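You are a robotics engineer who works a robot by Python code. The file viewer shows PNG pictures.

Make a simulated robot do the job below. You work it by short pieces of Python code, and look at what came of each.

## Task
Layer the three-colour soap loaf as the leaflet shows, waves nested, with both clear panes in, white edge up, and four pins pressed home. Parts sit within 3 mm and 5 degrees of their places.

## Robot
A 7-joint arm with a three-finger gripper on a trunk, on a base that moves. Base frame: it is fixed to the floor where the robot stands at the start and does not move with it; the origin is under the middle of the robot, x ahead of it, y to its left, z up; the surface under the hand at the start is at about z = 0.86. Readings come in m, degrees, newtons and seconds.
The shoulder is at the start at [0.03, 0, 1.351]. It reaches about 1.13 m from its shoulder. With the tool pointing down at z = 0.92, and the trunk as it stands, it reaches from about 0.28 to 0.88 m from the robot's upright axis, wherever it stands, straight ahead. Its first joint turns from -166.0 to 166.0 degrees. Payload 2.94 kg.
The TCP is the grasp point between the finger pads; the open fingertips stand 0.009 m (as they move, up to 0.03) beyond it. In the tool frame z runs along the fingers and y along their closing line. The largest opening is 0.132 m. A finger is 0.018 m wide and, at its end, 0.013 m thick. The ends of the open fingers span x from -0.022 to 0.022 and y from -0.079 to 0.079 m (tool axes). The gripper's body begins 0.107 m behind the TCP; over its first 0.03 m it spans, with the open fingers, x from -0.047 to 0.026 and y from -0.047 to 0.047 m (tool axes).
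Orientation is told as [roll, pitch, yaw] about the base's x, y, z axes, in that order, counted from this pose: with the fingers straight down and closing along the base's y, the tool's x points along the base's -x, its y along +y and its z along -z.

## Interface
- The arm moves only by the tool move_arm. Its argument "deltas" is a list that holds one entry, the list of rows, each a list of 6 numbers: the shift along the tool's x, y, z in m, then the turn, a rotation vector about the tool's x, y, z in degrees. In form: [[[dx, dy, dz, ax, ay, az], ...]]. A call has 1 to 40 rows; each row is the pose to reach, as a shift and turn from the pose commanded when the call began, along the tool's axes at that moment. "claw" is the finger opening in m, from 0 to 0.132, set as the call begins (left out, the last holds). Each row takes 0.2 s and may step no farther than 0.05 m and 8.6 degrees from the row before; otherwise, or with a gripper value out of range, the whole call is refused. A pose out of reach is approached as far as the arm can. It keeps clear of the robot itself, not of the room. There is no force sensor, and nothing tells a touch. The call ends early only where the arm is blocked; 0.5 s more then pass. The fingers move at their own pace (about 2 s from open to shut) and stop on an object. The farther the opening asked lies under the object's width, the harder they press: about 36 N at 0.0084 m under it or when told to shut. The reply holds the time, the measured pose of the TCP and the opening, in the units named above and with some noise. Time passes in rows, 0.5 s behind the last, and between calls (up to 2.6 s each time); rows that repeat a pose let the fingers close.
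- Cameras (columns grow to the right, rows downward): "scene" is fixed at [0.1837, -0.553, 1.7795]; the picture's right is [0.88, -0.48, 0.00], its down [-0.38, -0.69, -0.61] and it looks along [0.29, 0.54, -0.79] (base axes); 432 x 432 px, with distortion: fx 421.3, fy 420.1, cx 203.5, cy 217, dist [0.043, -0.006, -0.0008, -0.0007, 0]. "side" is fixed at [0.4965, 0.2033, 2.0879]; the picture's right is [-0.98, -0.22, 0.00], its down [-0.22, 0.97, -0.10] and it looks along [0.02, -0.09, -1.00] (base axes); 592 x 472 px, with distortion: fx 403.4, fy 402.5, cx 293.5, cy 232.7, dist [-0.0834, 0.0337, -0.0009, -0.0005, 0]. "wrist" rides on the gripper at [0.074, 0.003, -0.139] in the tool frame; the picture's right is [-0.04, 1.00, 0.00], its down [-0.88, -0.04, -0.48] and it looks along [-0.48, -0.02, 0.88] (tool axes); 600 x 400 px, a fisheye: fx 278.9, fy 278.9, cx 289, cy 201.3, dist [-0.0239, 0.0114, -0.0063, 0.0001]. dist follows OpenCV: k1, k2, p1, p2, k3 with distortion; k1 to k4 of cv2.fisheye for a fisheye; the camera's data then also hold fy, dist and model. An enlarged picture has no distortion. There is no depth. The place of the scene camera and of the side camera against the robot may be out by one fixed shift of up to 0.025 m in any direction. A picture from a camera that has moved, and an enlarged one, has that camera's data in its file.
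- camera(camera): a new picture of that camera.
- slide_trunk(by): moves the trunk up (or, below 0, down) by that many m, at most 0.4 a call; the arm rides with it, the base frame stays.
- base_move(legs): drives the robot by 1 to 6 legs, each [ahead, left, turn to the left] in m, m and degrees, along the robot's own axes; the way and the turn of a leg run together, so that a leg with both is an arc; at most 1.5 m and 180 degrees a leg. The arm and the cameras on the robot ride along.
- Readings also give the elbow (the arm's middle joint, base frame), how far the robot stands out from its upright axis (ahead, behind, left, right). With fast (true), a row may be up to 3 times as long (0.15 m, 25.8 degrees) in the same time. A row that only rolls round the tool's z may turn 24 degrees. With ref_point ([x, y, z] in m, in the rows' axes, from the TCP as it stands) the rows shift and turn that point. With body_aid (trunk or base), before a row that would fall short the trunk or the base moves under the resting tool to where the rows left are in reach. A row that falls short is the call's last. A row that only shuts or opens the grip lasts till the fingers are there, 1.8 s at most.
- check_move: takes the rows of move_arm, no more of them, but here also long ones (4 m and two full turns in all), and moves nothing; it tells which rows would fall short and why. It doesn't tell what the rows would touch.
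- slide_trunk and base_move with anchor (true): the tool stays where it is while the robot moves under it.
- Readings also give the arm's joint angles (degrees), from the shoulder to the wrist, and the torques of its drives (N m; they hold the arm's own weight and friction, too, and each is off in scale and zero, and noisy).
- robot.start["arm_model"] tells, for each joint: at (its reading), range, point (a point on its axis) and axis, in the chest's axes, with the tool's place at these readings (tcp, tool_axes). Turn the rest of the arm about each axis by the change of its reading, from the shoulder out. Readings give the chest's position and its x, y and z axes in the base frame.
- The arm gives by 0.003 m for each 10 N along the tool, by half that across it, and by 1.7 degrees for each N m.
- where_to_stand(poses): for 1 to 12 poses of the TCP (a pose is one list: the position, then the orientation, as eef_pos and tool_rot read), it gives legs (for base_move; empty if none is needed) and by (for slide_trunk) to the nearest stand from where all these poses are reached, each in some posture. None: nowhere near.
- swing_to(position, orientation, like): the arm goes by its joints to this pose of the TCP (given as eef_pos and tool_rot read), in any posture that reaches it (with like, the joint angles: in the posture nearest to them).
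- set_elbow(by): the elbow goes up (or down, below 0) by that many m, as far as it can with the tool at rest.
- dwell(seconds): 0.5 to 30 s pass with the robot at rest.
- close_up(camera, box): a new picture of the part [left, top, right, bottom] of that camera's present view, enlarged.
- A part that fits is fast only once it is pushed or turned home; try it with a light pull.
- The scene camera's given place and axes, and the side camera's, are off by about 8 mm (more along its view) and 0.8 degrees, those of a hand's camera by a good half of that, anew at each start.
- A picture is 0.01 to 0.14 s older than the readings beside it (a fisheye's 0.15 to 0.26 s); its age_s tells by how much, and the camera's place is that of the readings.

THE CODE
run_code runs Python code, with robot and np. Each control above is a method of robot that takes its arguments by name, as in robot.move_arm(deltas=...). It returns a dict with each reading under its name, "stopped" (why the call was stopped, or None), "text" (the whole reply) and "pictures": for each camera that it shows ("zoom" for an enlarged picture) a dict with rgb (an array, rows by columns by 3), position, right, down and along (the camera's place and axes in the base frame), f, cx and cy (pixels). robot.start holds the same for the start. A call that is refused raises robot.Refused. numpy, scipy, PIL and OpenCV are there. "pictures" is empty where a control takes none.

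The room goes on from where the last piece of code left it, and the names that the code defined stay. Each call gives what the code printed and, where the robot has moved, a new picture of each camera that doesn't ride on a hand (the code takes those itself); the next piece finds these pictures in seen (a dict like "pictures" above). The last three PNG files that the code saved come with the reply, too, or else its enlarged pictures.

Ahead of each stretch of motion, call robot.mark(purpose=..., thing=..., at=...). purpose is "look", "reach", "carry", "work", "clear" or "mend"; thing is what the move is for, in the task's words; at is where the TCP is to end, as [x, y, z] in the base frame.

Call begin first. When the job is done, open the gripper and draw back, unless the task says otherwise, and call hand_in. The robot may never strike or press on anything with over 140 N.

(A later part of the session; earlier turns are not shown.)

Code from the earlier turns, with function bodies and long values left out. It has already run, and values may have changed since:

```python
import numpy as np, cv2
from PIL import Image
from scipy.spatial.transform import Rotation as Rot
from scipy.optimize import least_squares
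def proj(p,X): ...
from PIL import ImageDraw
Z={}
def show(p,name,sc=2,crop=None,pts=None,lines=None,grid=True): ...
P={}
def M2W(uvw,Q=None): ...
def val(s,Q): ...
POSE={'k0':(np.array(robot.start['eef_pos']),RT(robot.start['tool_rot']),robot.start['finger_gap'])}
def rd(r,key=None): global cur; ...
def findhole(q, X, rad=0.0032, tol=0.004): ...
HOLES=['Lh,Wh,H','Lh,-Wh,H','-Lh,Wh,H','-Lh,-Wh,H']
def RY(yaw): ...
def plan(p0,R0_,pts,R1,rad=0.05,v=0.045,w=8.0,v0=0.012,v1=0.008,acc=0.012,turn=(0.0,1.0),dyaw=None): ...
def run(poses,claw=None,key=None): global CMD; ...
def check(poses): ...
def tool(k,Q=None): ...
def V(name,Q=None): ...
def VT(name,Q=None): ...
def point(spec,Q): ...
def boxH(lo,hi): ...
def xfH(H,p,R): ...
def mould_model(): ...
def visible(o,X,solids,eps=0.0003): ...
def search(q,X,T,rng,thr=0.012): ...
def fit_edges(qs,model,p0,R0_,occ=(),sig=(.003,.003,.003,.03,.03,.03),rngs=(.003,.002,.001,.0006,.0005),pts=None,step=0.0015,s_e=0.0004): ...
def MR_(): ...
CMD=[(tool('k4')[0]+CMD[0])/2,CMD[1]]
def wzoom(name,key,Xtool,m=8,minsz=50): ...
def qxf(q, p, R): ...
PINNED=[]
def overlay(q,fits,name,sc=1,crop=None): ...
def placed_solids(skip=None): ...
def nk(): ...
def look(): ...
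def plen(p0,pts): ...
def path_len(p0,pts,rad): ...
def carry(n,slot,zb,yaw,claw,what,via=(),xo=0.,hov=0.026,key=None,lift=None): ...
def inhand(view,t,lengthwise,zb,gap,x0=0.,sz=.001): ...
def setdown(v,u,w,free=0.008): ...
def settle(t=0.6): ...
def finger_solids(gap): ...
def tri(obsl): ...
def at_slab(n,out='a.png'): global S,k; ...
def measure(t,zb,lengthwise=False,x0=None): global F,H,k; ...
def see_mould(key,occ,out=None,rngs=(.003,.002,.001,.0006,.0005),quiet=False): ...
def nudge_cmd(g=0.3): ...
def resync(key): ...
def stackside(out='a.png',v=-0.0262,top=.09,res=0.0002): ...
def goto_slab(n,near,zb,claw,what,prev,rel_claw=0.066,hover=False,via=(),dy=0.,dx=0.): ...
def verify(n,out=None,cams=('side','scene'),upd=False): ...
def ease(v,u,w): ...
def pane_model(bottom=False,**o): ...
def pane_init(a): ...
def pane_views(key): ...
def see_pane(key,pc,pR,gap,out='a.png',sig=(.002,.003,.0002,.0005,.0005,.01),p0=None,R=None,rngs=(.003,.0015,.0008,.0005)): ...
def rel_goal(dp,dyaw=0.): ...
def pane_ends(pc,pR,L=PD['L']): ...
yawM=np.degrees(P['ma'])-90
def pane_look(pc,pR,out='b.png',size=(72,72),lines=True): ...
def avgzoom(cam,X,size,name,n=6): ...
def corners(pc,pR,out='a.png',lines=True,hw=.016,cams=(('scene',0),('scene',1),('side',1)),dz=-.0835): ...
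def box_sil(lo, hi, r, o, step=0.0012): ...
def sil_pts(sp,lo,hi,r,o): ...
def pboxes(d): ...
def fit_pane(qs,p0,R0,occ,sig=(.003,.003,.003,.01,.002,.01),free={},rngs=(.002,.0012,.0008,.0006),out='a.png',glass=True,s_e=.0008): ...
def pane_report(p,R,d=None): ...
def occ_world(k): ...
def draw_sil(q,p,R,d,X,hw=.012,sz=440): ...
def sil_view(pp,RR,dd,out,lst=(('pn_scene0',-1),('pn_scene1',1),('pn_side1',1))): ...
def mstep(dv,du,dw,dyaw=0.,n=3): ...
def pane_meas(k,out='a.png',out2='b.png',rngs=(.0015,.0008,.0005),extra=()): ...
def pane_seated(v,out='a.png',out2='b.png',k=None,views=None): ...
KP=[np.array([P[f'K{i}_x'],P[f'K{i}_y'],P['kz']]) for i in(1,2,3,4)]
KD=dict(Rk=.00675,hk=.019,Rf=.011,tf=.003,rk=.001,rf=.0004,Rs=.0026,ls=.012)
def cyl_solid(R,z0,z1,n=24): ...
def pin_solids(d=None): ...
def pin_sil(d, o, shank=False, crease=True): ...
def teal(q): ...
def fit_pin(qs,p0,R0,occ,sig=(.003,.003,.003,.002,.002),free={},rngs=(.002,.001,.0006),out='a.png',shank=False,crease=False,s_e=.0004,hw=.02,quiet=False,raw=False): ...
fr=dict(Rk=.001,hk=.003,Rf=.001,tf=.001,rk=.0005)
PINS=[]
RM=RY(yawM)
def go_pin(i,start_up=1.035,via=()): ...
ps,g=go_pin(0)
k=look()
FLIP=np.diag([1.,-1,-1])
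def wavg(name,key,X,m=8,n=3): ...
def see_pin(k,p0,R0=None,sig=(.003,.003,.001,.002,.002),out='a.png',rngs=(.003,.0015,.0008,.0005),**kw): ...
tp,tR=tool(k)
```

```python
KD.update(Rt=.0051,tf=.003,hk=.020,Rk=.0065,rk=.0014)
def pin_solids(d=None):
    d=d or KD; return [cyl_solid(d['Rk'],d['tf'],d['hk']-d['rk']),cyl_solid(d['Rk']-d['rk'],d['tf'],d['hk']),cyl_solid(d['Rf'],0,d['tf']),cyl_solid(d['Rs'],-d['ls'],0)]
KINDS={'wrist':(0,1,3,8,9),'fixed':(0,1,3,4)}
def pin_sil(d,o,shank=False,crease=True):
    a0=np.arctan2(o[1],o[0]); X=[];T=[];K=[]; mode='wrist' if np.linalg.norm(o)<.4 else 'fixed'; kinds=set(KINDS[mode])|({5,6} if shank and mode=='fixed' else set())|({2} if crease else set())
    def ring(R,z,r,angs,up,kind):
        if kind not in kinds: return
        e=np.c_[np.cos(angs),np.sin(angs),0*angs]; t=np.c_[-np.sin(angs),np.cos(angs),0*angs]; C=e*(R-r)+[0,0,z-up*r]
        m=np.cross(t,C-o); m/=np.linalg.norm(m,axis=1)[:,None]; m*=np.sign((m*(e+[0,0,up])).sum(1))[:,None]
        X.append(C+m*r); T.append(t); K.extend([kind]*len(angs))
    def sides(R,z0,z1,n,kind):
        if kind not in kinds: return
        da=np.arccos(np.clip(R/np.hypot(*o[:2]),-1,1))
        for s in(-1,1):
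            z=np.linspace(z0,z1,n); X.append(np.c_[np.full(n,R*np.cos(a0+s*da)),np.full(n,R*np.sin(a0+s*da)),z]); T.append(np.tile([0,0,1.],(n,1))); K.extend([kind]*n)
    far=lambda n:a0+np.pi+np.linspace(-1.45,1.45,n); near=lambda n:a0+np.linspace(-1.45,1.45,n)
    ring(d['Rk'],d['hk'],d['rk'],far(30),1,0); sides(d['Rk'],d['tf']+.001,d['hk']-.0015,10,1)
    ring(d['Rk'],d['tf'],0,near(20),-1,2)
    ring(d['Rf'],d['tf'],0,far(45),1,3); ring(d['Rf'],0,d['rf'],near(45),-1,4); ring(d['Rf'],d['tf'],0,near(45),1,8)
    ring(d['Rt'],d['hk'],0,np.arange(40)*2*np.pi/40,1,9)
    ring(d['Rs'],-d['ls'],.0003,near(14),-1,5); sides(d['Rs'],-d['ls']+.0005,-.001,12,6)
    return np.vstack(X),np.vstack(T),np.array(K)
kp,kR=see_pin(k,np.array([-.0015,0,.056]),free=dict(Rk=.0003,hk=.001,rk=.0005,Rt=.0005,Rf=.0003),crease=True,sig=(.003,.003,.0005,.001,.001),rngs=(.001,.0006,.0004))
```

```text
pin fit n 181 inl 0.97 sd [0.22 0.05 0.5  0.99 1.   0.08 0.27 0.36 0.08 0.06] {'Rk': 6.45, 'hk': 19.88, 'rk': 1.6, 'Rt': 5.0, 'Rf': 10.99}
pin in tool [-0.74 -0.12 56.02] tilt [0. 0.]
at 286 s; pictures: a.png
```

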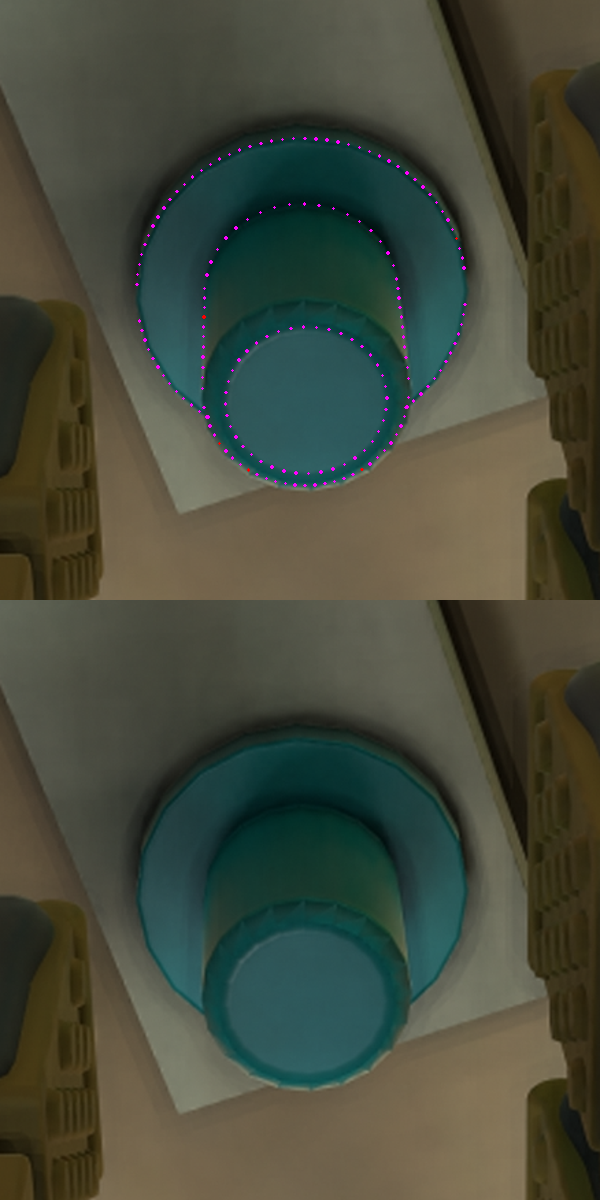

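```python
KD.update(Rk=.00647,hk=.01993,rk=.0015,Rt=.005,Rf=.011)
def down_to_pin(kp,zt=.035):
    g,Rg=rel_goal([kp[0]-0.,kp[1]-.00055,kp[2]-zt],0)
    return plan(*CMD,[CMD[0]+(g-CMD[0])*[.8,.8,.4],g],Rg,rad=.004,v=.007,v0=.003,v1=.0015,acc=.002)
run(down_to_pin(kp)); settle(.5); k=look(); tp,tR=tool(k); print(np.round(tR.T@(PINS[0]-tp)*1000,2))
kp,kR=see_pin(k,np.array([0,.0005,tR.T[2]@(PINS[0]-tp)+.0003]),crease=True,sig=(.003,.003,.001,.001,.001),rngs=(.002,.001,.0006,.0004))
```

```text
t 287.2 pos [0.4521, 0.0815, 0.9103] rot [0.0, 0.1, -94.6] gap 0.0261 stop None j [10.7, 24.5, 48.6, 98.0, 1.1, 8.7, 82.6]
   rows 5 reading-cmd mm [ 1.3  1.  -0.2] deg [ 0.1  -0.01 -0.23]
t 287.7 pos [0.4513, 0.0788, 0.911] rot [0.0, 0.1, -94.6] gap 0.0261 stop None j [10.6, 24.5, 48.6, 98.0, 1.0, 8.6, 82.7]
   cam-cmd mm [ 0.3 -0.6  1.3] deg [ 0.09 -0.02 -0.13] age 0.226
[ 1.85  0.7  34.83]
pin fit n 180 inl 0.96 sd [0.25 0.05 0.54 0.99 0.99] {}
pin in tool [ 1.11  0.79 35.5 ] tilt [-0.  0.]
at 288 s; pictures: scene, side, a.png
```

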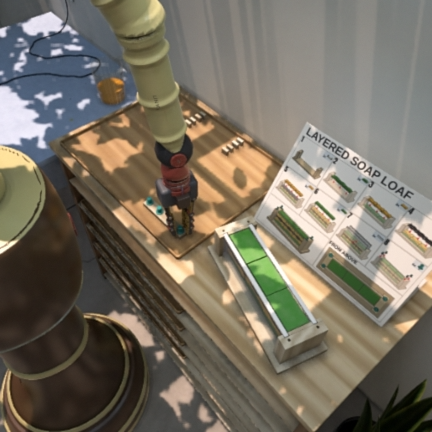

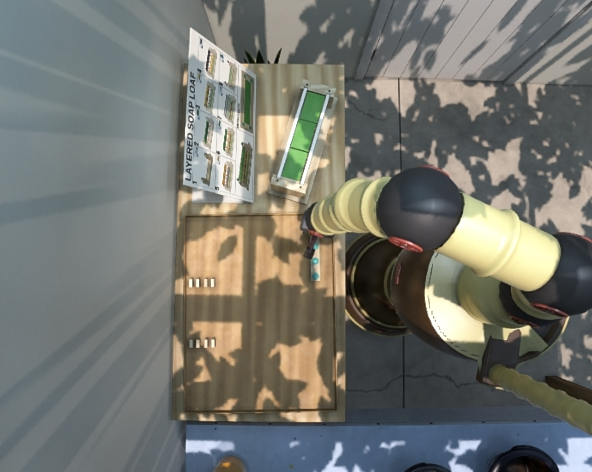

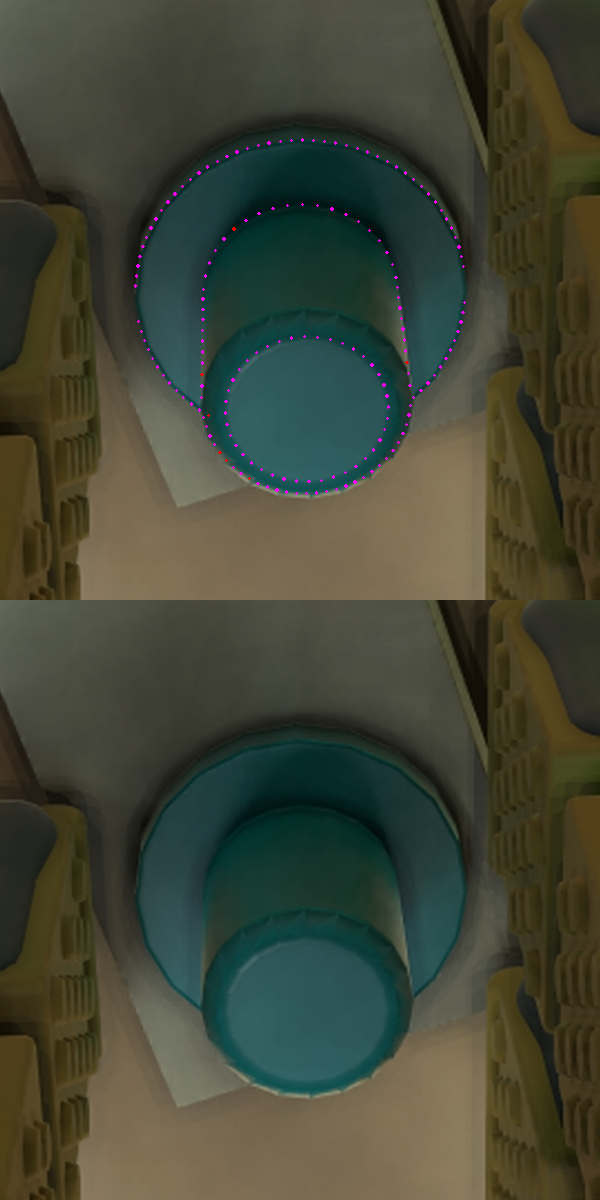

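```python
HP={h:point(h,P) for h in HOLES}; print(HOLES)
robot.mark(purpose='carry',thing='pin',at=[float(x) for x in HP['Lh,-Wh,H']+[0,0,.0355]])
g,Rg=rel_goal([.0005,.0001,.0003],0)
run([(g,Rg)]*2,claw=0.0); settle(.5); k=look(); print(cur['joint torques']); tp,tR=tool(k); print(np.round(tR.T@(PINS[0]-tp)*1000,2))
kp,kR=see_pin(k,np.array([0,.0005,.0352]),crease=True,sig=(.003,.003,.001,.01,.01),rngs=(.002,.001,.0006,.0004))
```

```text
['Lh,Wh,H', 'Lh,-Wh,H', '-Lh,Wh,H', '-Lh,-Wh,H']
t 289.0 pos [0.4508, 0.0801, 0.9108] rot [-0.2, 0.1, -94.5] gap 0.0111 stop None j [10.5, 24.5, 48.6, 98.0, 0.8, 8.7, 83.0]
   rows 2 reading-cmd mm [-0.1 -0.9  0.6] deg [ 0.12  0.19 -0.13]
t 289.5 pos [0.4508, 0.0801, 0.9108] rot [-0.2, 0.1, -94.5] gap 0.0111 stop None j [10.5, 24.5, 48.6, 98.0, 0.8, 8.6, 83.0]
   cam-cmd mm [ 1.4 -1.   0.9] deg [ 0.03  0.04 -0.19] age 0.213
[0.03, -32.28, -19.06, -4.79, -0.09, -0.12, 0.02]
[ 1.1   0.54 34.4 ]
pin fit n 116 inl 0.84 sd [0.33 0.14 0.72 7.9  7.73] {}
pin in tool [-0.5   0.79 35.2 ] tilt [ 0.07 -0.03]
at 290 s; pictures: scene, side, a.png
```

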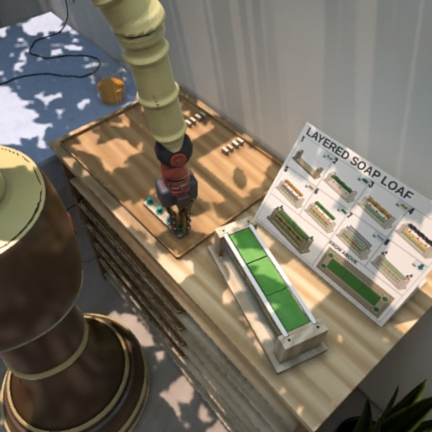

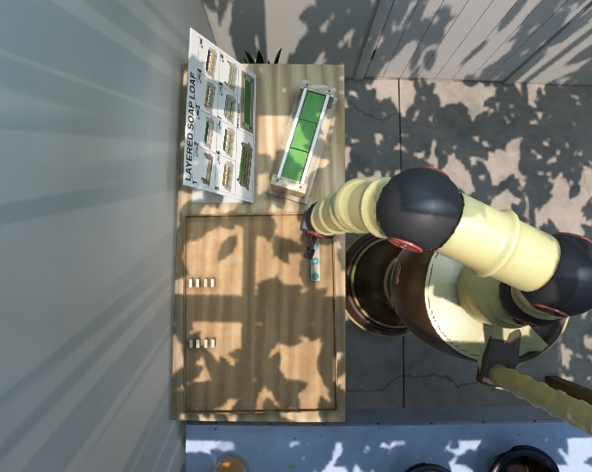

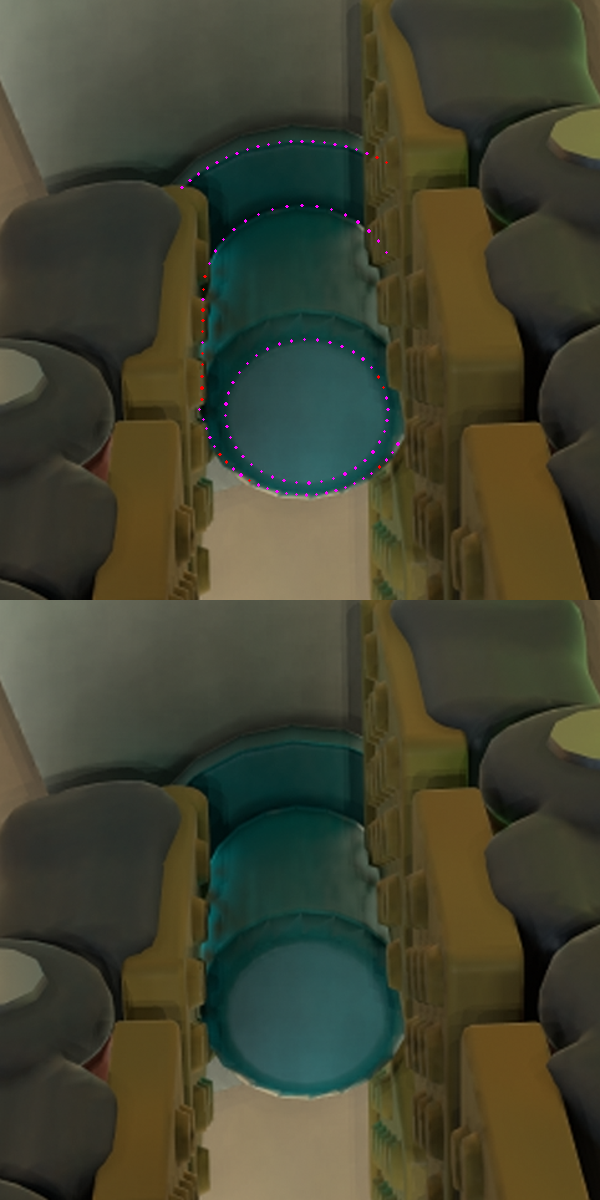

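```python
def carry_pin(h,kp,above=.018,top=1.04,via=(),bias=(0,0,0)):
    g=HP[h]+[0,0,above]-RM@kp+MR_()@np.array(bias); p0=CMD[0].copy()
    pts=[np.array([p0[0],p0[1],top])]+list(via)+[np.array([g[0],g[1],top]),g]
    return plan(*CMD,pts,RM,rad=.045,v=.04,v0=.003,v1=.002,acc=.006),g
ps,g=carry_pin('Lh,-Wh,H',kp)
for p,R in ps: print(np.round(p,3), end=' ')
run(ps); settle(.5); k=look(); print(cur['joint torques'])
kp,kR=see_pin(k,kp,crease=True,sig=(.001,.001,.001,.01,.01),rngs=(.001,.0006,.0004))
tp,tR=tool(k); q=avgzoom('scene',tp+tR@kp,(30,30),'kh_scene',4); show(q,'b.png',2)
Image.fromarray(Z[k]['rgb']).resize((1200,800),Image.LANCZOS).save('c.png')
```

```text
[0.451 0.081 0.916] [0.451 0.081 0.926] [0.451 0.081 0.942] [0.451 0.081 0.964] [0.451 0.081 0.99 ] [0.454 0.076 1.021] [0.47  0.052 1.039] [0.486 0.026 1.04 ] [0.5   0.004 1.04 ] [ 0.511 -0.013  1.036] [ 0.518 -0.023  1.028] [ 0.52  -0.026  1.019] [ 0.52  -0.026  1.014] t 293.1 pos [0.5208, -0.0283, 1.0154] rot [-0.2, 0.1, -94.5] gap 0.0111 stop None j [20.8, 21.6, 38.6, 93.2, 0.4, 26.4, 73.2]
   rows 13 reading-cmd mm [ 1.  -2.1  0.9] deg [ 0.12  0.19 -0.13]
t 293.6 pos [0.5209, -0.0282, 1.0153] rot [-0.2, 0.1, -94.5] gap 0.0111 stop None j [20.8, 21.6, 38.6, 93.2, 0.3, 26.4, 73.3]
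   cam-cmd mm [ 0.5 -0.5  1.3] deg [ 0.1   0.19 -0.17] age 0.222
[-0.2, -36.46, -23.61, -8.94, -0.06, -0.22, 0.0]
pin fit n 114 inl 0.89 sd [0.34 0.15 0.72 8.27 8.46] {}
pin in tool [-0.54  0.82 35.13] tilt [0.14 0.07]
at 294 s; pictures: scene, side, a.png, b.png, c.png
```

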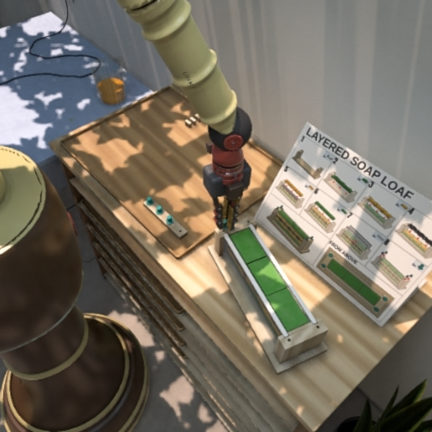

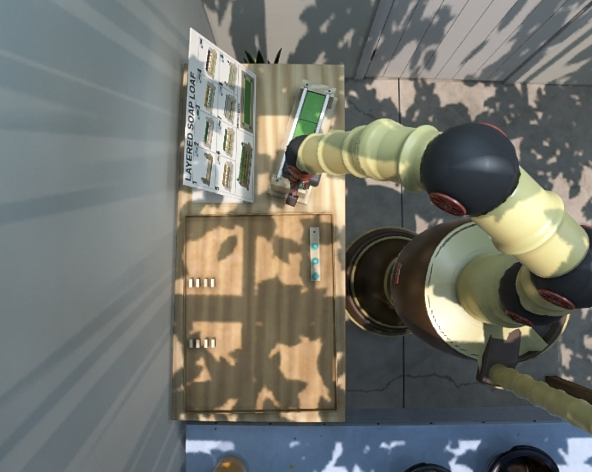

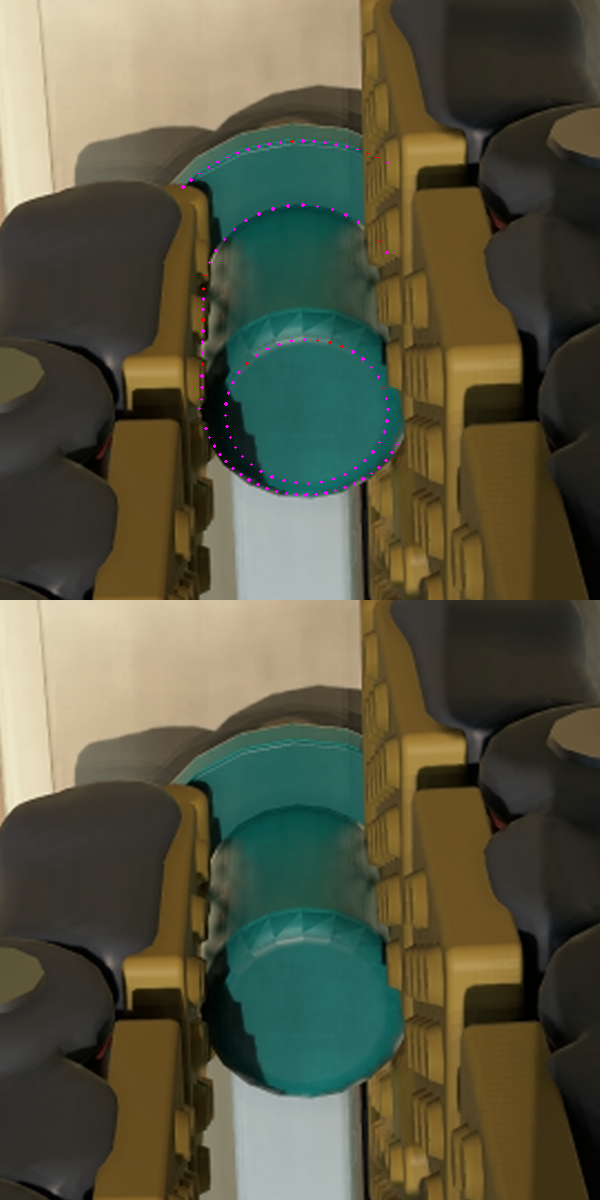

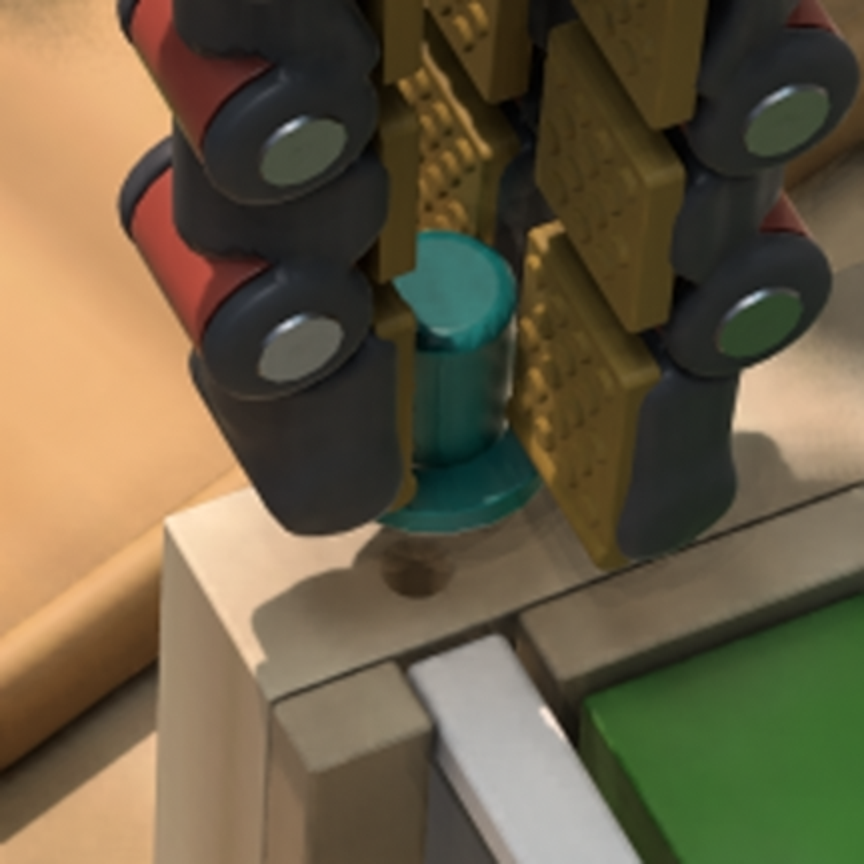

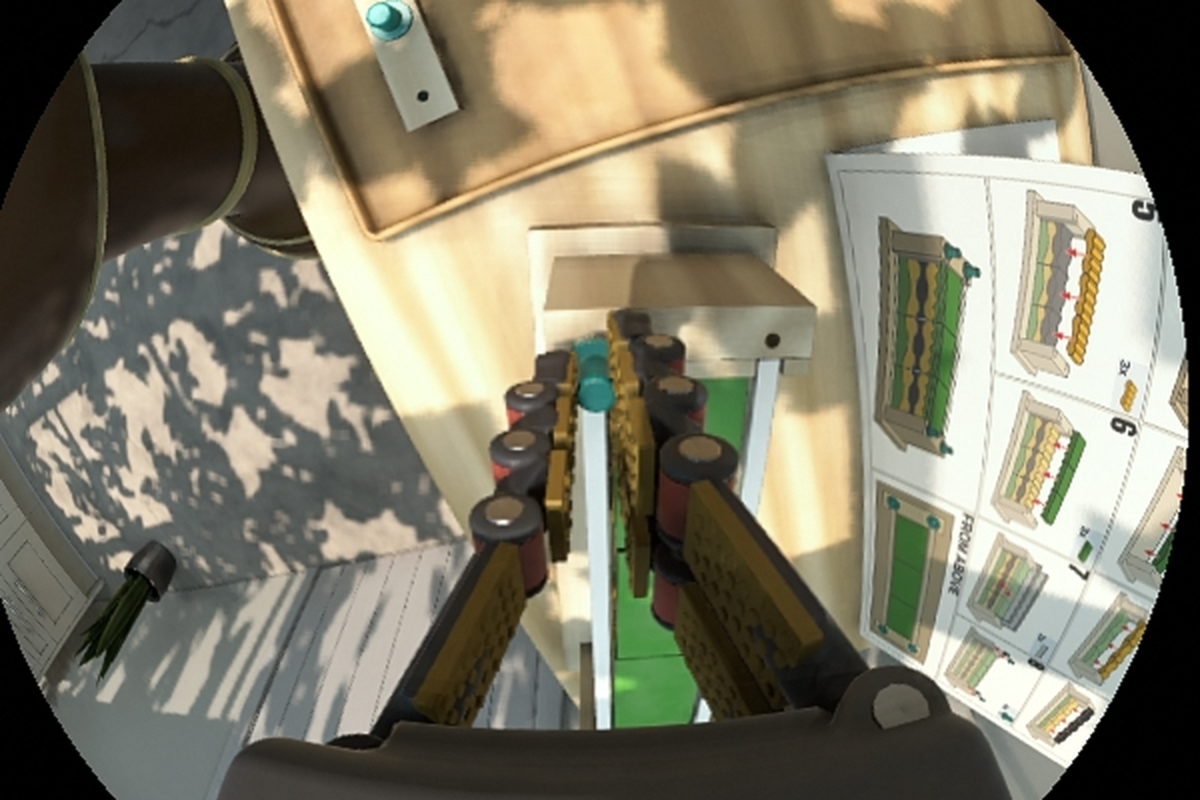

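```python
print(PINNED)
def pane_solids(): return [boxH([s*.0347-.00475,-.143,0],[s*.0347+.00475,.1437,.0851]) for s in(1,-1)]
def hole_l(h):
    u,v,w=[val(s,P) for s in h.split(',')]; return np.array([v,u,w])
def pinned_solids(): return [xfH(s,hole_l(h),np.eye(3)) for h in PINNED for s in pin_solids()]
def see_wall(key,s,kp,kR,out='b.png',held=True):
    tp,tR=tool(key); p0=tR.T@(M2W([0,0,0])[0]-tp); Rm=tR.T@MR_(); gap=POSE[key][2]
    occ=finger_solids(gap)+([xfH(h,kp,kR) for h in pin_solids({**KD,'Rf':.012,'Rk':.0075})] if held else [])+[xfH(h,p0,Rm) for h in pane_solids()+placed_solids()+pinned_solids()]
    qs=[]
    for j,vv in enumerate(((-.053,0.),(0.,.053))):
        X=np.array([[v,s*u,w] for v in vv for u,w in((.13,P['H']),(P['Lo'],P['H']),(P['Lo'],0. if s>0 else P['H']))]); q=wavg(f'{key}_w{j}',key,p0+X@Rm.T,6,2); qs.append(q)
    mm=mould_model(); sol=[xfH(h,p0,Rm) for h in mm[1]]+occ; w=VT(key); pts=[]
    for h in HOLES:
        xl=hole_l(h); X=p0+Rm@xl; ring=X+np.array([[.003,0,0],[-.003,0,0],[0,.003,0],[0,-.003,0],[0,0,0]])@Rm.T; uv=proj(w,ring)
        if h in PINNED or visible(w['position'],ring,sol).sum()<5 or (uv<8).any() or (uv>[592,360]).any(): continue
        q=wzoom(f'{key}_h{HOLES.index(h)}',key,ring,12,44); uv,Y,mx,r=findhole(qxf(q,p0,Rm),xl,tol=.004); ok=mx>.35 and abs(r-.0031)<.0002
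        print('  hole',h,np.round((Y-xl)[:2]*1000,2),'score %.2f r %.2f'%(mx,r*1000),'' if ok else 'REJ')
        if ok: pts.append((q,xl,uv))
    f=fit_edges(qs,mm,p0,Rm,occ,sig=(.002,.002,.002,.002,.002,.003),rngs=(.003,.002,.001,.0006,.0005),pts=pts,step=.001,s_e=.0008); f['qs']=qs
    print('mould: d',np.round(f['x'][:3]*1000,2),'rot',np.round(np.degrees(f['x'][3:]),2),'n',f['n'],'inl %.2f'%f['inl'],'sd',np.round(f['sd']*1000,2))
    if out:
        ims=[overlay(q,[(f,q)],None,1.3) for q in qs]; hh=max(a.shape[0] for a in ims); Image.fromarray(np.hstack([np.pad(a,((0,hh-a.shape[0]),(0,0),(0,0))) for a in ims])).save(out)
    return f
def pin_vs_hole(k,h,kp,kR,outs=('a.png','b.png')):
    s=1 if h[0]!='-' else -1; F=see_wall(k,s,kp,kR,outs[1]); xl=hole_l(h)
    pl=F['R'].T@(kp-F['p']); Rl=F['R'].T@kR; print('wrist only: flange (v,u,w) - hole',np.round((pl-xl)*1000,2),'tilt',np.round(np.degrees(Rl[:2,2]),2))
    mp=M2W([0,0,0])[0]; qw=qxf(VT(k+'_pin'),F['p'],F['R']); qsn=qxf(avgzoom('scene',mp+MR_()@pl,(30,30),k+'_sc',4),mp,MR_())
    tpl=-F['R'].T@F['p']; tRl=F['R'].T; gap=POSE[k][2]
    fing=[boxH([-.0098,-gap/2-.016,-.1],[.0098,-gap/2+.0012,.0295]),boxH([-.023,gap/2-.0012,-.1],[-.003,gap/2+.016,.0295]),boxH([.003,gap/2-.0012,-.1],[.023,gap/2+.016,.0295])]
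    p,R,d=fit_pin([qw,qsn],pl,Rl,[xfH(x,tpl,tRl) for x in fing]+mould_model()[1]+pinned_solids(),sig=(.001,.001,.001,.005,.005),rngs=(.001,.0006,.0004),out=outs[0],crease=True,raw=True)
    tip=p-R[:,2]*.011; print('joint: flange',np.round((p-xl)*1000,2),'tilt',np.round(np.degrees(R[:2,2]),2),'tip',np.round((tip-xl)*1000,2),' pin in tool',np.round((F['p']+F['R']@p)*1000,2))
    return (p-xl),(tip-xl),F
fl,tip,F=pin_vs_hole(k,'Lh,-Wh,H',kp,kR)
```

```text
[]
  hole Lh,Wh,H [ 0.64 -0.57] score 0.66 r 3.13 
mould: d [-0.03  0.01  0.92] rot [ 0.04 -0.02 -0.12] n 500 inl 0.96 sd [0.26 0.09 0.33 1.19 1.48 1.56]
wrist only: flange (v,u,w) - hole [ 0.59 -1.22 18.11] tilt [ 0.15 -0.19]
pin fit n 102 inl 0.83 sd [0.09 0.14 0.14 4.84 4.76] {}
joint: flange [ 0.54 -1.22 18.08] tilt [ 0.17 -0.22] tip [ 0.51 -1.18  7.08]  pin in tool [-0.55  0.77 35.17]
at 294 s; pictures: b.png, a.png
```

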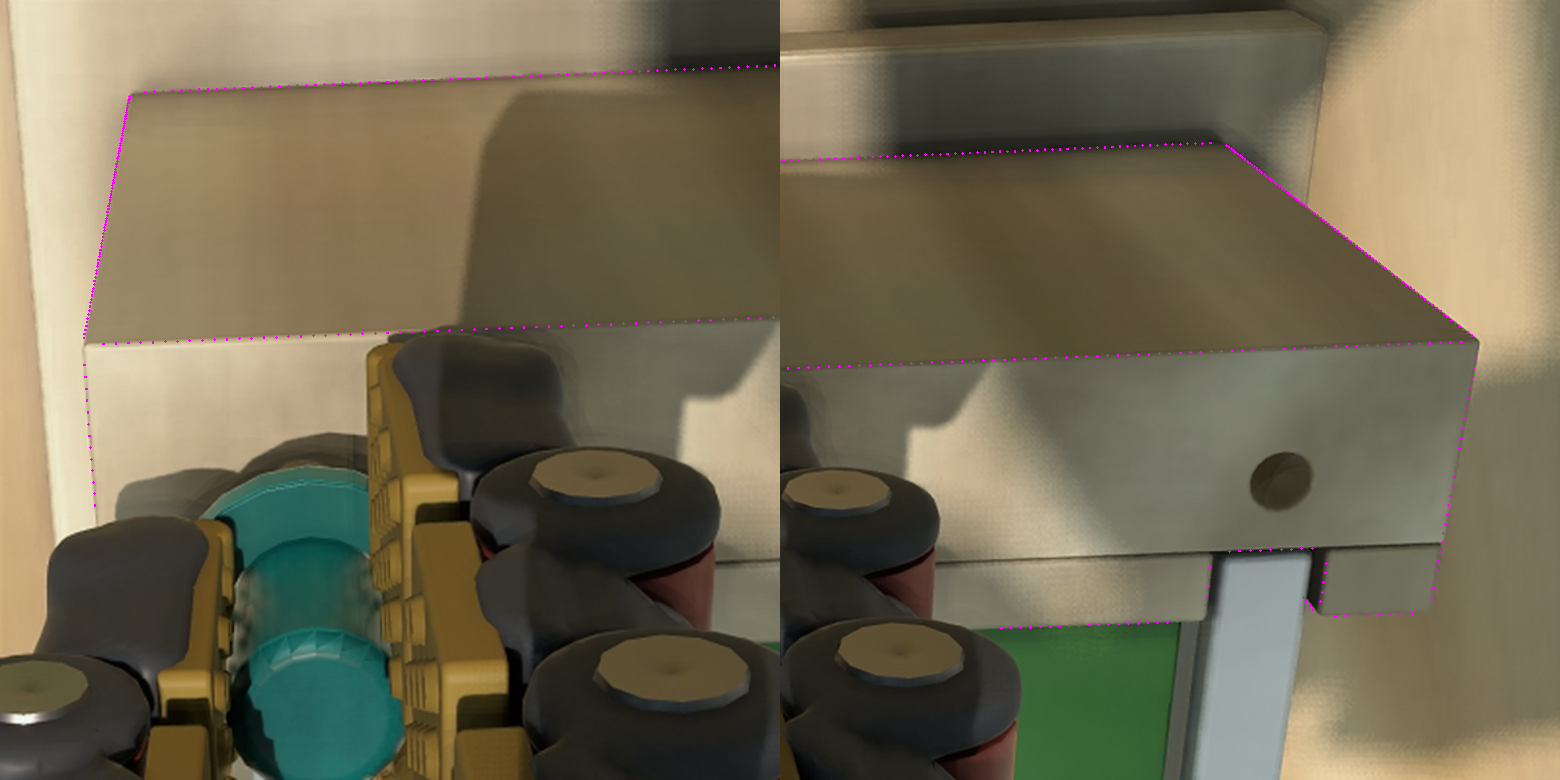

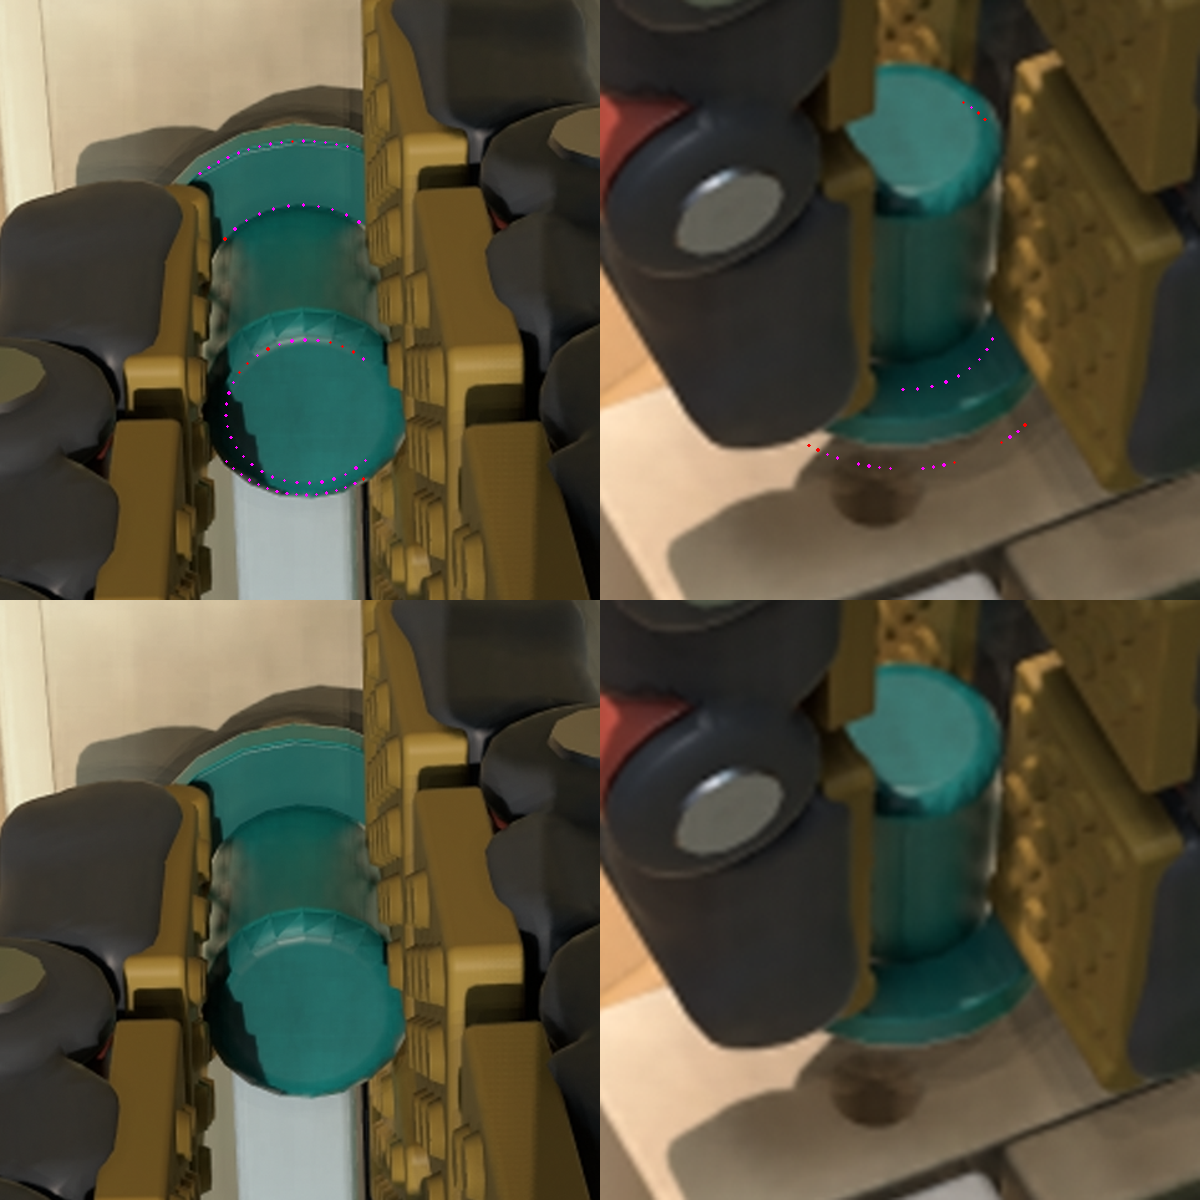

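```python
def fing_occ(gap): return [boxH([-.0095,-gap/2-.016,-.1],[.0095,-gap/2+.0006,.029]),boxH([-.0225,gap/2-.0008,-.1],[-.0035,gap/2+.016,.029]),boxH([.0035,gap/2-.0008,-.1],[.0225,gap/2+.016,.029])]
def pin_joint(k,h,kp,kR,F,out='a.png',ts=(-.002,-.001,0,.001,.002,.003)):
    xl=hole_l(h); pl=F['R'].T@(kp-F['p']); Rl=F['R'].T@kR; mp=M2W([0,0,0])[0]
    qw=qxf(VT(k+'_pin'),F['p'],F['R']); qsn=qxf(V(k+'_sc'),mp,MR_()); tpl=-F['R'].T@F['p']; tRl=F['R'].T; gap=POSE[k][2]
    occ=[xfH(x,tpl,tRl) for x in fing_occ(gap)]+mould_model()[1]+pinned_solids()
    # slide along the hand camera's ray to where the scene picture's edges are strongest
    dr=qw['position']-(pl+[0,0,.01]); dr/=dr[2]; sc=[]; T_=np.arange(-.003,.0041,.00025)
    for t in T_:
        p=pl+dr*t; X,T,K=pin_sil(KD,Rl.T@(qsn['position']-p),False,False); Xw=p+X@Rl.T; v=visible(qsn['position'],Xw,occ+[xfH(s,p,Rl) for s in pin_solids()])&(K!=1)
        u,n,m,ok,b=search(qsn,Xw[v],T[v]@Rl.T,.0002); sc.append((b*ok).sum()/max(v.sum(),1))
    t=T_[int(np.argmax(sc))]; print('ray shift %.2f'%(t*1000),'scores',np.round(np.array(sc)[::2]*100).astype(int))
    p,R,d=fit_pin([qw,qsn],pl+dr*t,Rl,occ,sig=(.001,.001,.001,.005,.005),rngs=(.0008,.0005,.0004),out=out,crease=True,raw=True)
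    tip=p-R[:,2]*.011; print('joint: flange',np.round((p-xl)*1000,2),'tilt',np.round(np.degrees(R[:2,2]),2),'tip',np.round((tip-xl)*1000,2),' pin in tool',np.round((F['p']+F['R']@p)*1000,2))
    return p-xl,tip-xl,F['p']+F['R']@p
fl,tip,kp2=pin_joint(k,'Lh,-Wh,H',kp,kR,F)
q=V(k+'_sc'); uv,Y,mx,r=findhole(q,HP['Lh,-Wh,H']); print(np.round((Y-HP['Lh,-Wh,H'])*1000,2),mx,r)
```

```text
ray shift 1.50 scores [ 1  1  2  3  3  3  4  5  6 21 18  4  6  7  4]
pin fit n 127 inl 0.91 sd [0.08 0.12 0.11 4.82 4.77] {}
joint: flange [ 0.54 -0.31 19.9 ] tilt [ 0.16 -0.17] tip [ 0.51 -0.28  8.9 ]  pin in tool [ 0.36  0.76 33.35]
[0.2  0.09 0.  ] 0.3835376799106598 0.0032412256319435387
at 294 s; pictures: a.png
```

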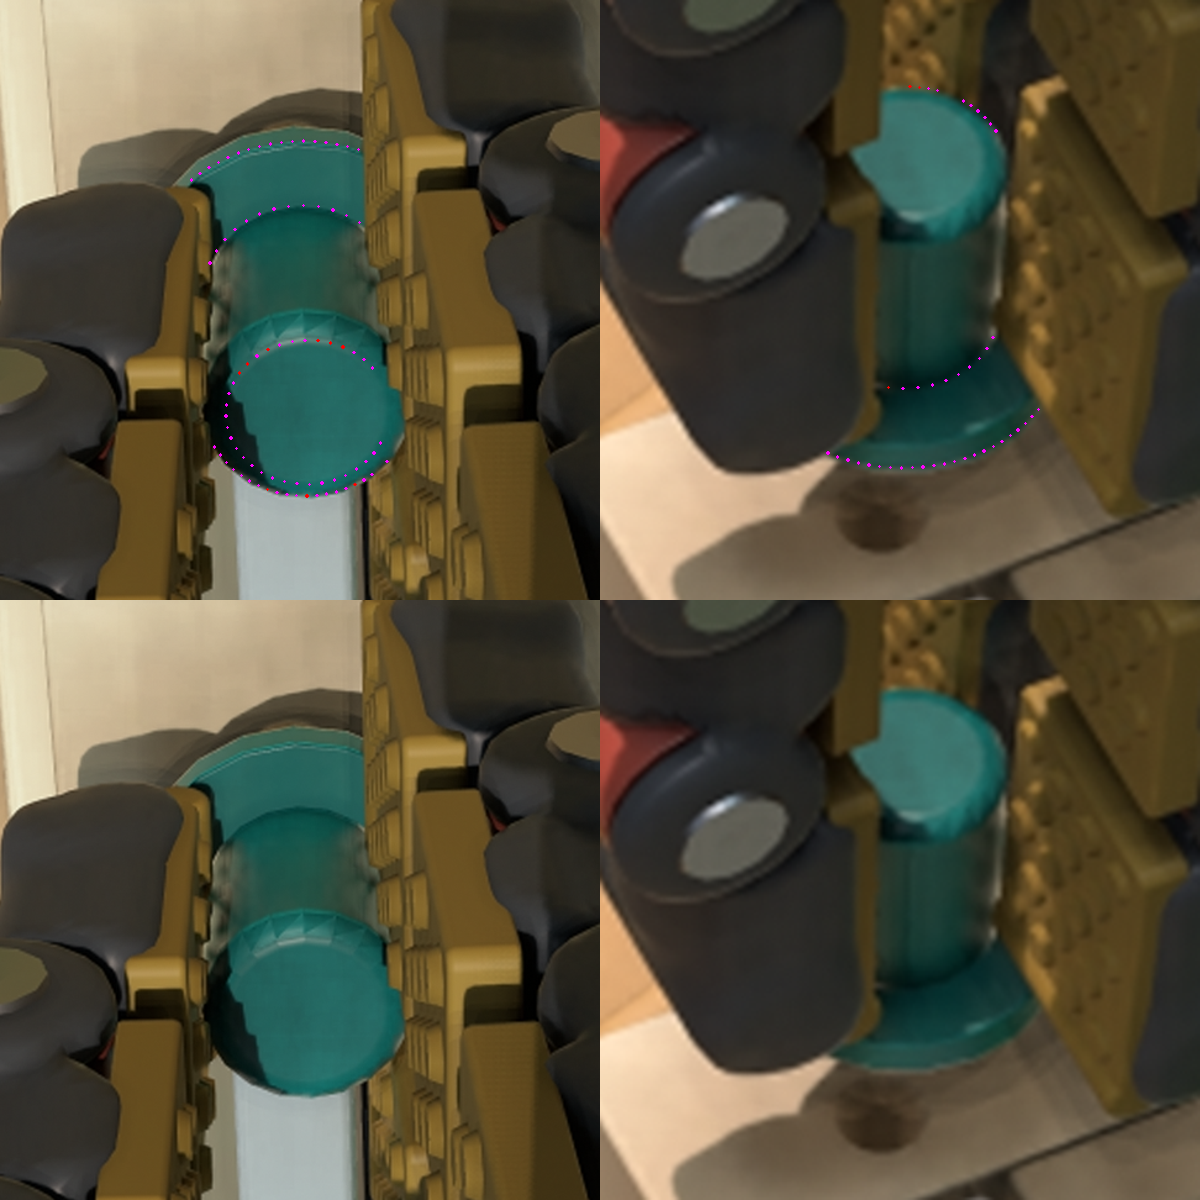

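```python
def pin_meas(k,h,kp,kR,outs=('a.png',None)):
    s=1 if h[0]!='-' else -1
    kp1,kR1=see_pin(k,kp,crease=True,sig=(.001,.001,.0003,.01,.01),rngs=(.001,.0006,.0004),out=None,quiet=True)
    F=see_wall(k,s,kp1,kR1,outs[1]); xl=hole_l(h); pl=F['R'].T@(kp1-F['p']); print('wrist only',np.round((pl-xl)*1000,2))
    avgzoom('scene',M2W([0,0,0])[0]+MR_()@pl,(30,30),k+'_sc',4)
    return pin_joint(k,h,kp1,kR1,F,outs[0])
kp=kp2; h='Lh,-Wh,H'
run(mstep(-.5,.15,-6.8,0,3)); settle(.5); k=look(); print(cur['joint torques'])
fl,tip,kp2=pin_meas(k,h,kp,kR)
```

```text
t 294.5 pos [0.5192, -0.0271, 1.0078] rot [-0.2, 0.1, -94.5] gap 0.0111 stop None j [20.8, 22.1, 39.0, 93.1, 0.4, 25.7, 73.3]
   rows 3 reading-cmd mm [-0.1 -1.   0.1] deg [ 0.12  0.19 -0.13]
t 295.0 pos [0.5194, -0.0272, 1.008] rot [-0.2, 0.1, -94.5] gap 0.0111 stop None j [20.8, 22.1, 39.0, 93.1, 0.4, 25.7, 73.3]
   cam-cmd mm [-0.3 -0.9  1.3] deg [ 0.19  0.25 -0.11] age 0.218
[-0.32, -36.23, -23.42, -9.02, -0.08, -0.15, 0.04]
pin in tool [ 0.25  0.82 33.39] tilt [-0.05  0.14]
  hole Lh,Wh,H [ 0.15 -0.4 ] score 0.68 r 3.12 
mould: d [-0.37  0.03  0.4 ] rot [ 0.06 -0.01 -0.12] n 484 inl 0.97 sd [0.26 0.09 0.32 1.16 1.49 1.56]
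wrist only [-0.53 -0.04 13.23]
ray shift 0.00 scores [ 3  3  3  5  7 17 19  9  3  7  7  4  4  6  5]
pin fit n 130 inl 0.79 sd [0.09 0.12 0.12 4.8  4.74] {}
joint: flange [-0.67 -0.06 13.16] tilt [ 0.09 -0.  ] tip [-0.69 -0.06  2.16]  pin in tool [ 0.23  0.68 33.47]
at 295 s; pictures: scene, side, a.png
```

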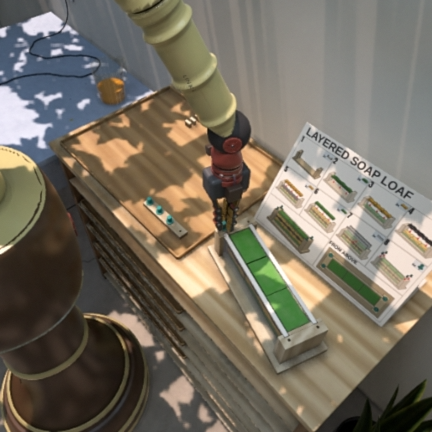

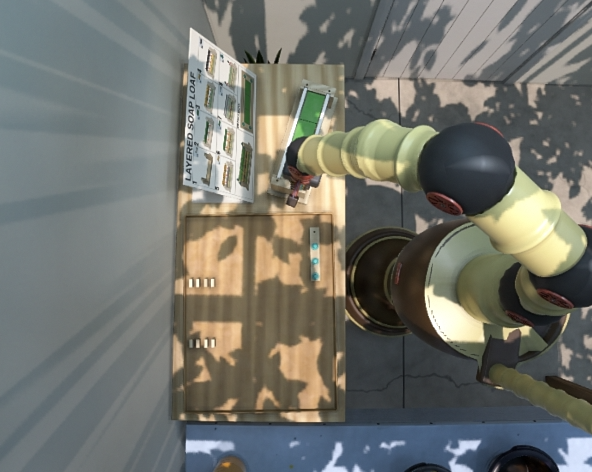

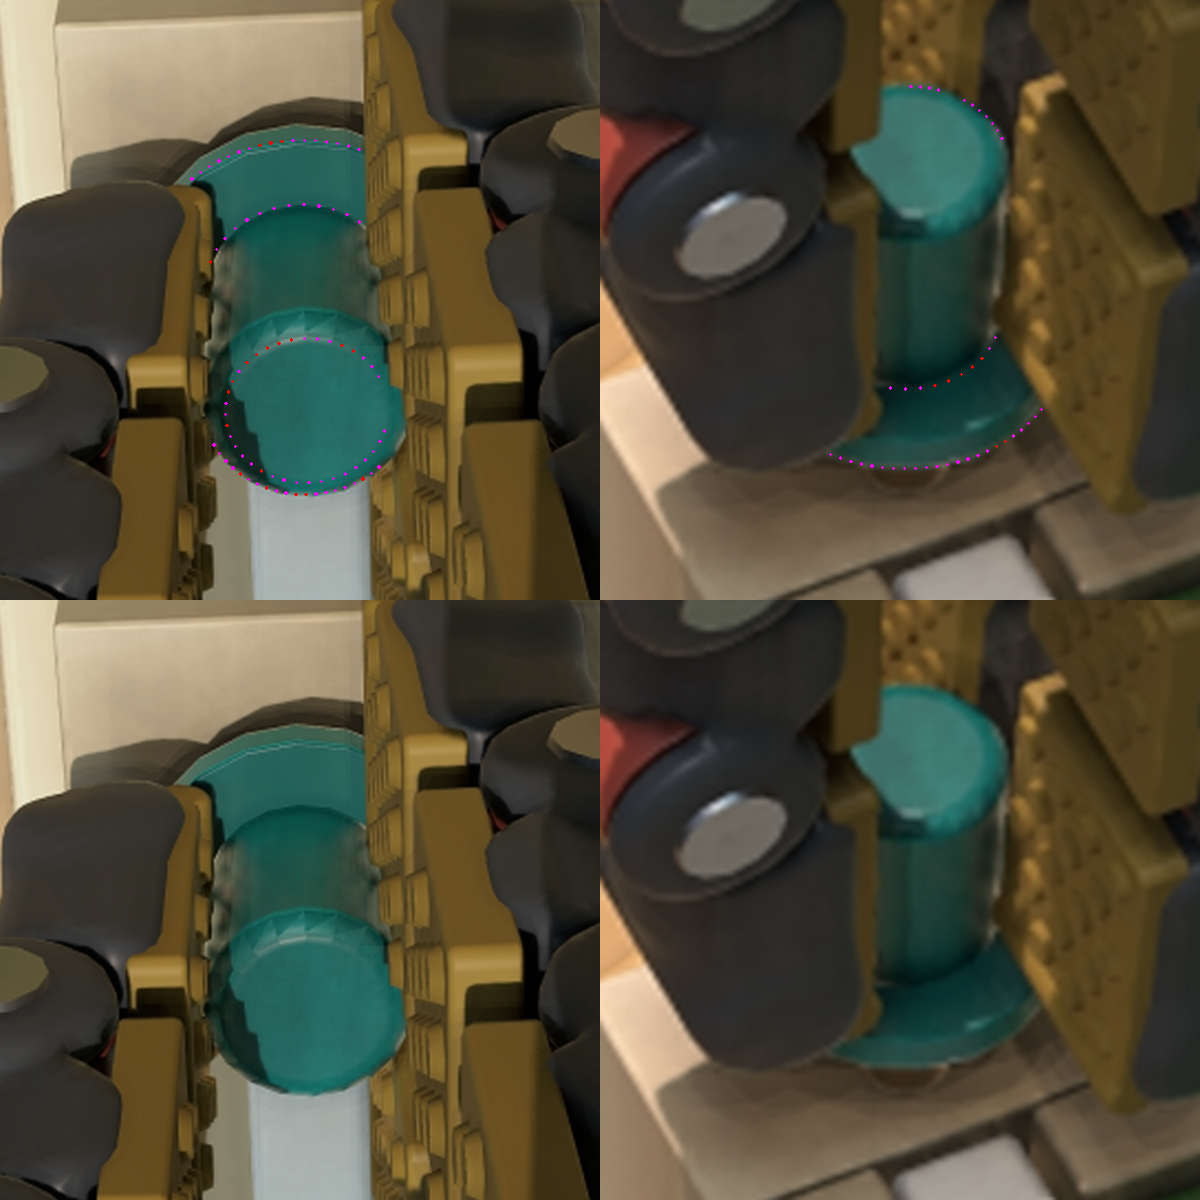

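```python
ps=[(CMD[0]+MR_()@np.array(d)/1000,CMD[1].copy()) for d in ([.45,0,-.8],[.5,0,-2.0],[.5,0,-3.5],[.5,0,-5.2],[.5,0,-7.])]
run(ps); settle(.5); k=look(); print(cur['joint torques'])
fl,tip,kp2=pin_meas(k,h,kp,kR)
```

```text
t 296.4 pos [0.5204, -0.0274, 1.0025] rot [-0.1, 0.1, -94.5] gap 0.0111 stop None j [20.7, 22.8, 39.2, 92.7, 0.3, 25.1, 73.4]
   rows 5 reading-cmd mm [ 0.6 -1.3  1.8] deg [ 0.11  0.09 -0.13]
t 296.9 pos [0.5203, -0.0274, 1.0025] rot [0.1, 0.1, -94.4] gap 0.0111 stop None j [20.7, 22.7, 39.3, 92.7, 0.3, 25.0, 73.3]
   cam-cmd mm [ 0.5 -1.8  1.7] deg [ 0.01 -0.   -0.15] age 0.228
[-0.46, -34.73, -20.67, -6.8, 0.0, 0.3, 0.0]
pin in tool [ 0.25  0.82 33.38] tilt [-0.02  0.1 ]
  hole Lh,Wh,H [ 1.03 -1.03] score 0.66 r 3.15 
mould: d [ 0.41 -0.35  0.9 ] rot [ 0.07 -0.07 -0.11] n 480 inl 0.93 sd [0.27 0.09 0.32 1.2  1.52 1.61]
wrist only [ 0.12 -0.14  6.78]
ray shift 0.00 scores [ 5  5  8  6  7 16 20 11  4  7  7  5  3  3  5]
pin fit n 125 inl 0.75 sd [0.09 0.12 0.14 4.8  4.74] {}
joint: flange [ 0.07 -0.17  6.7 ] tilt [-0.1   0.04] tip [ 0.08 -0.18 -4.3 ]  pin in tool [ 0.22  0.77 33.46]
at 297 s; pictures: scene, side, a.png
```

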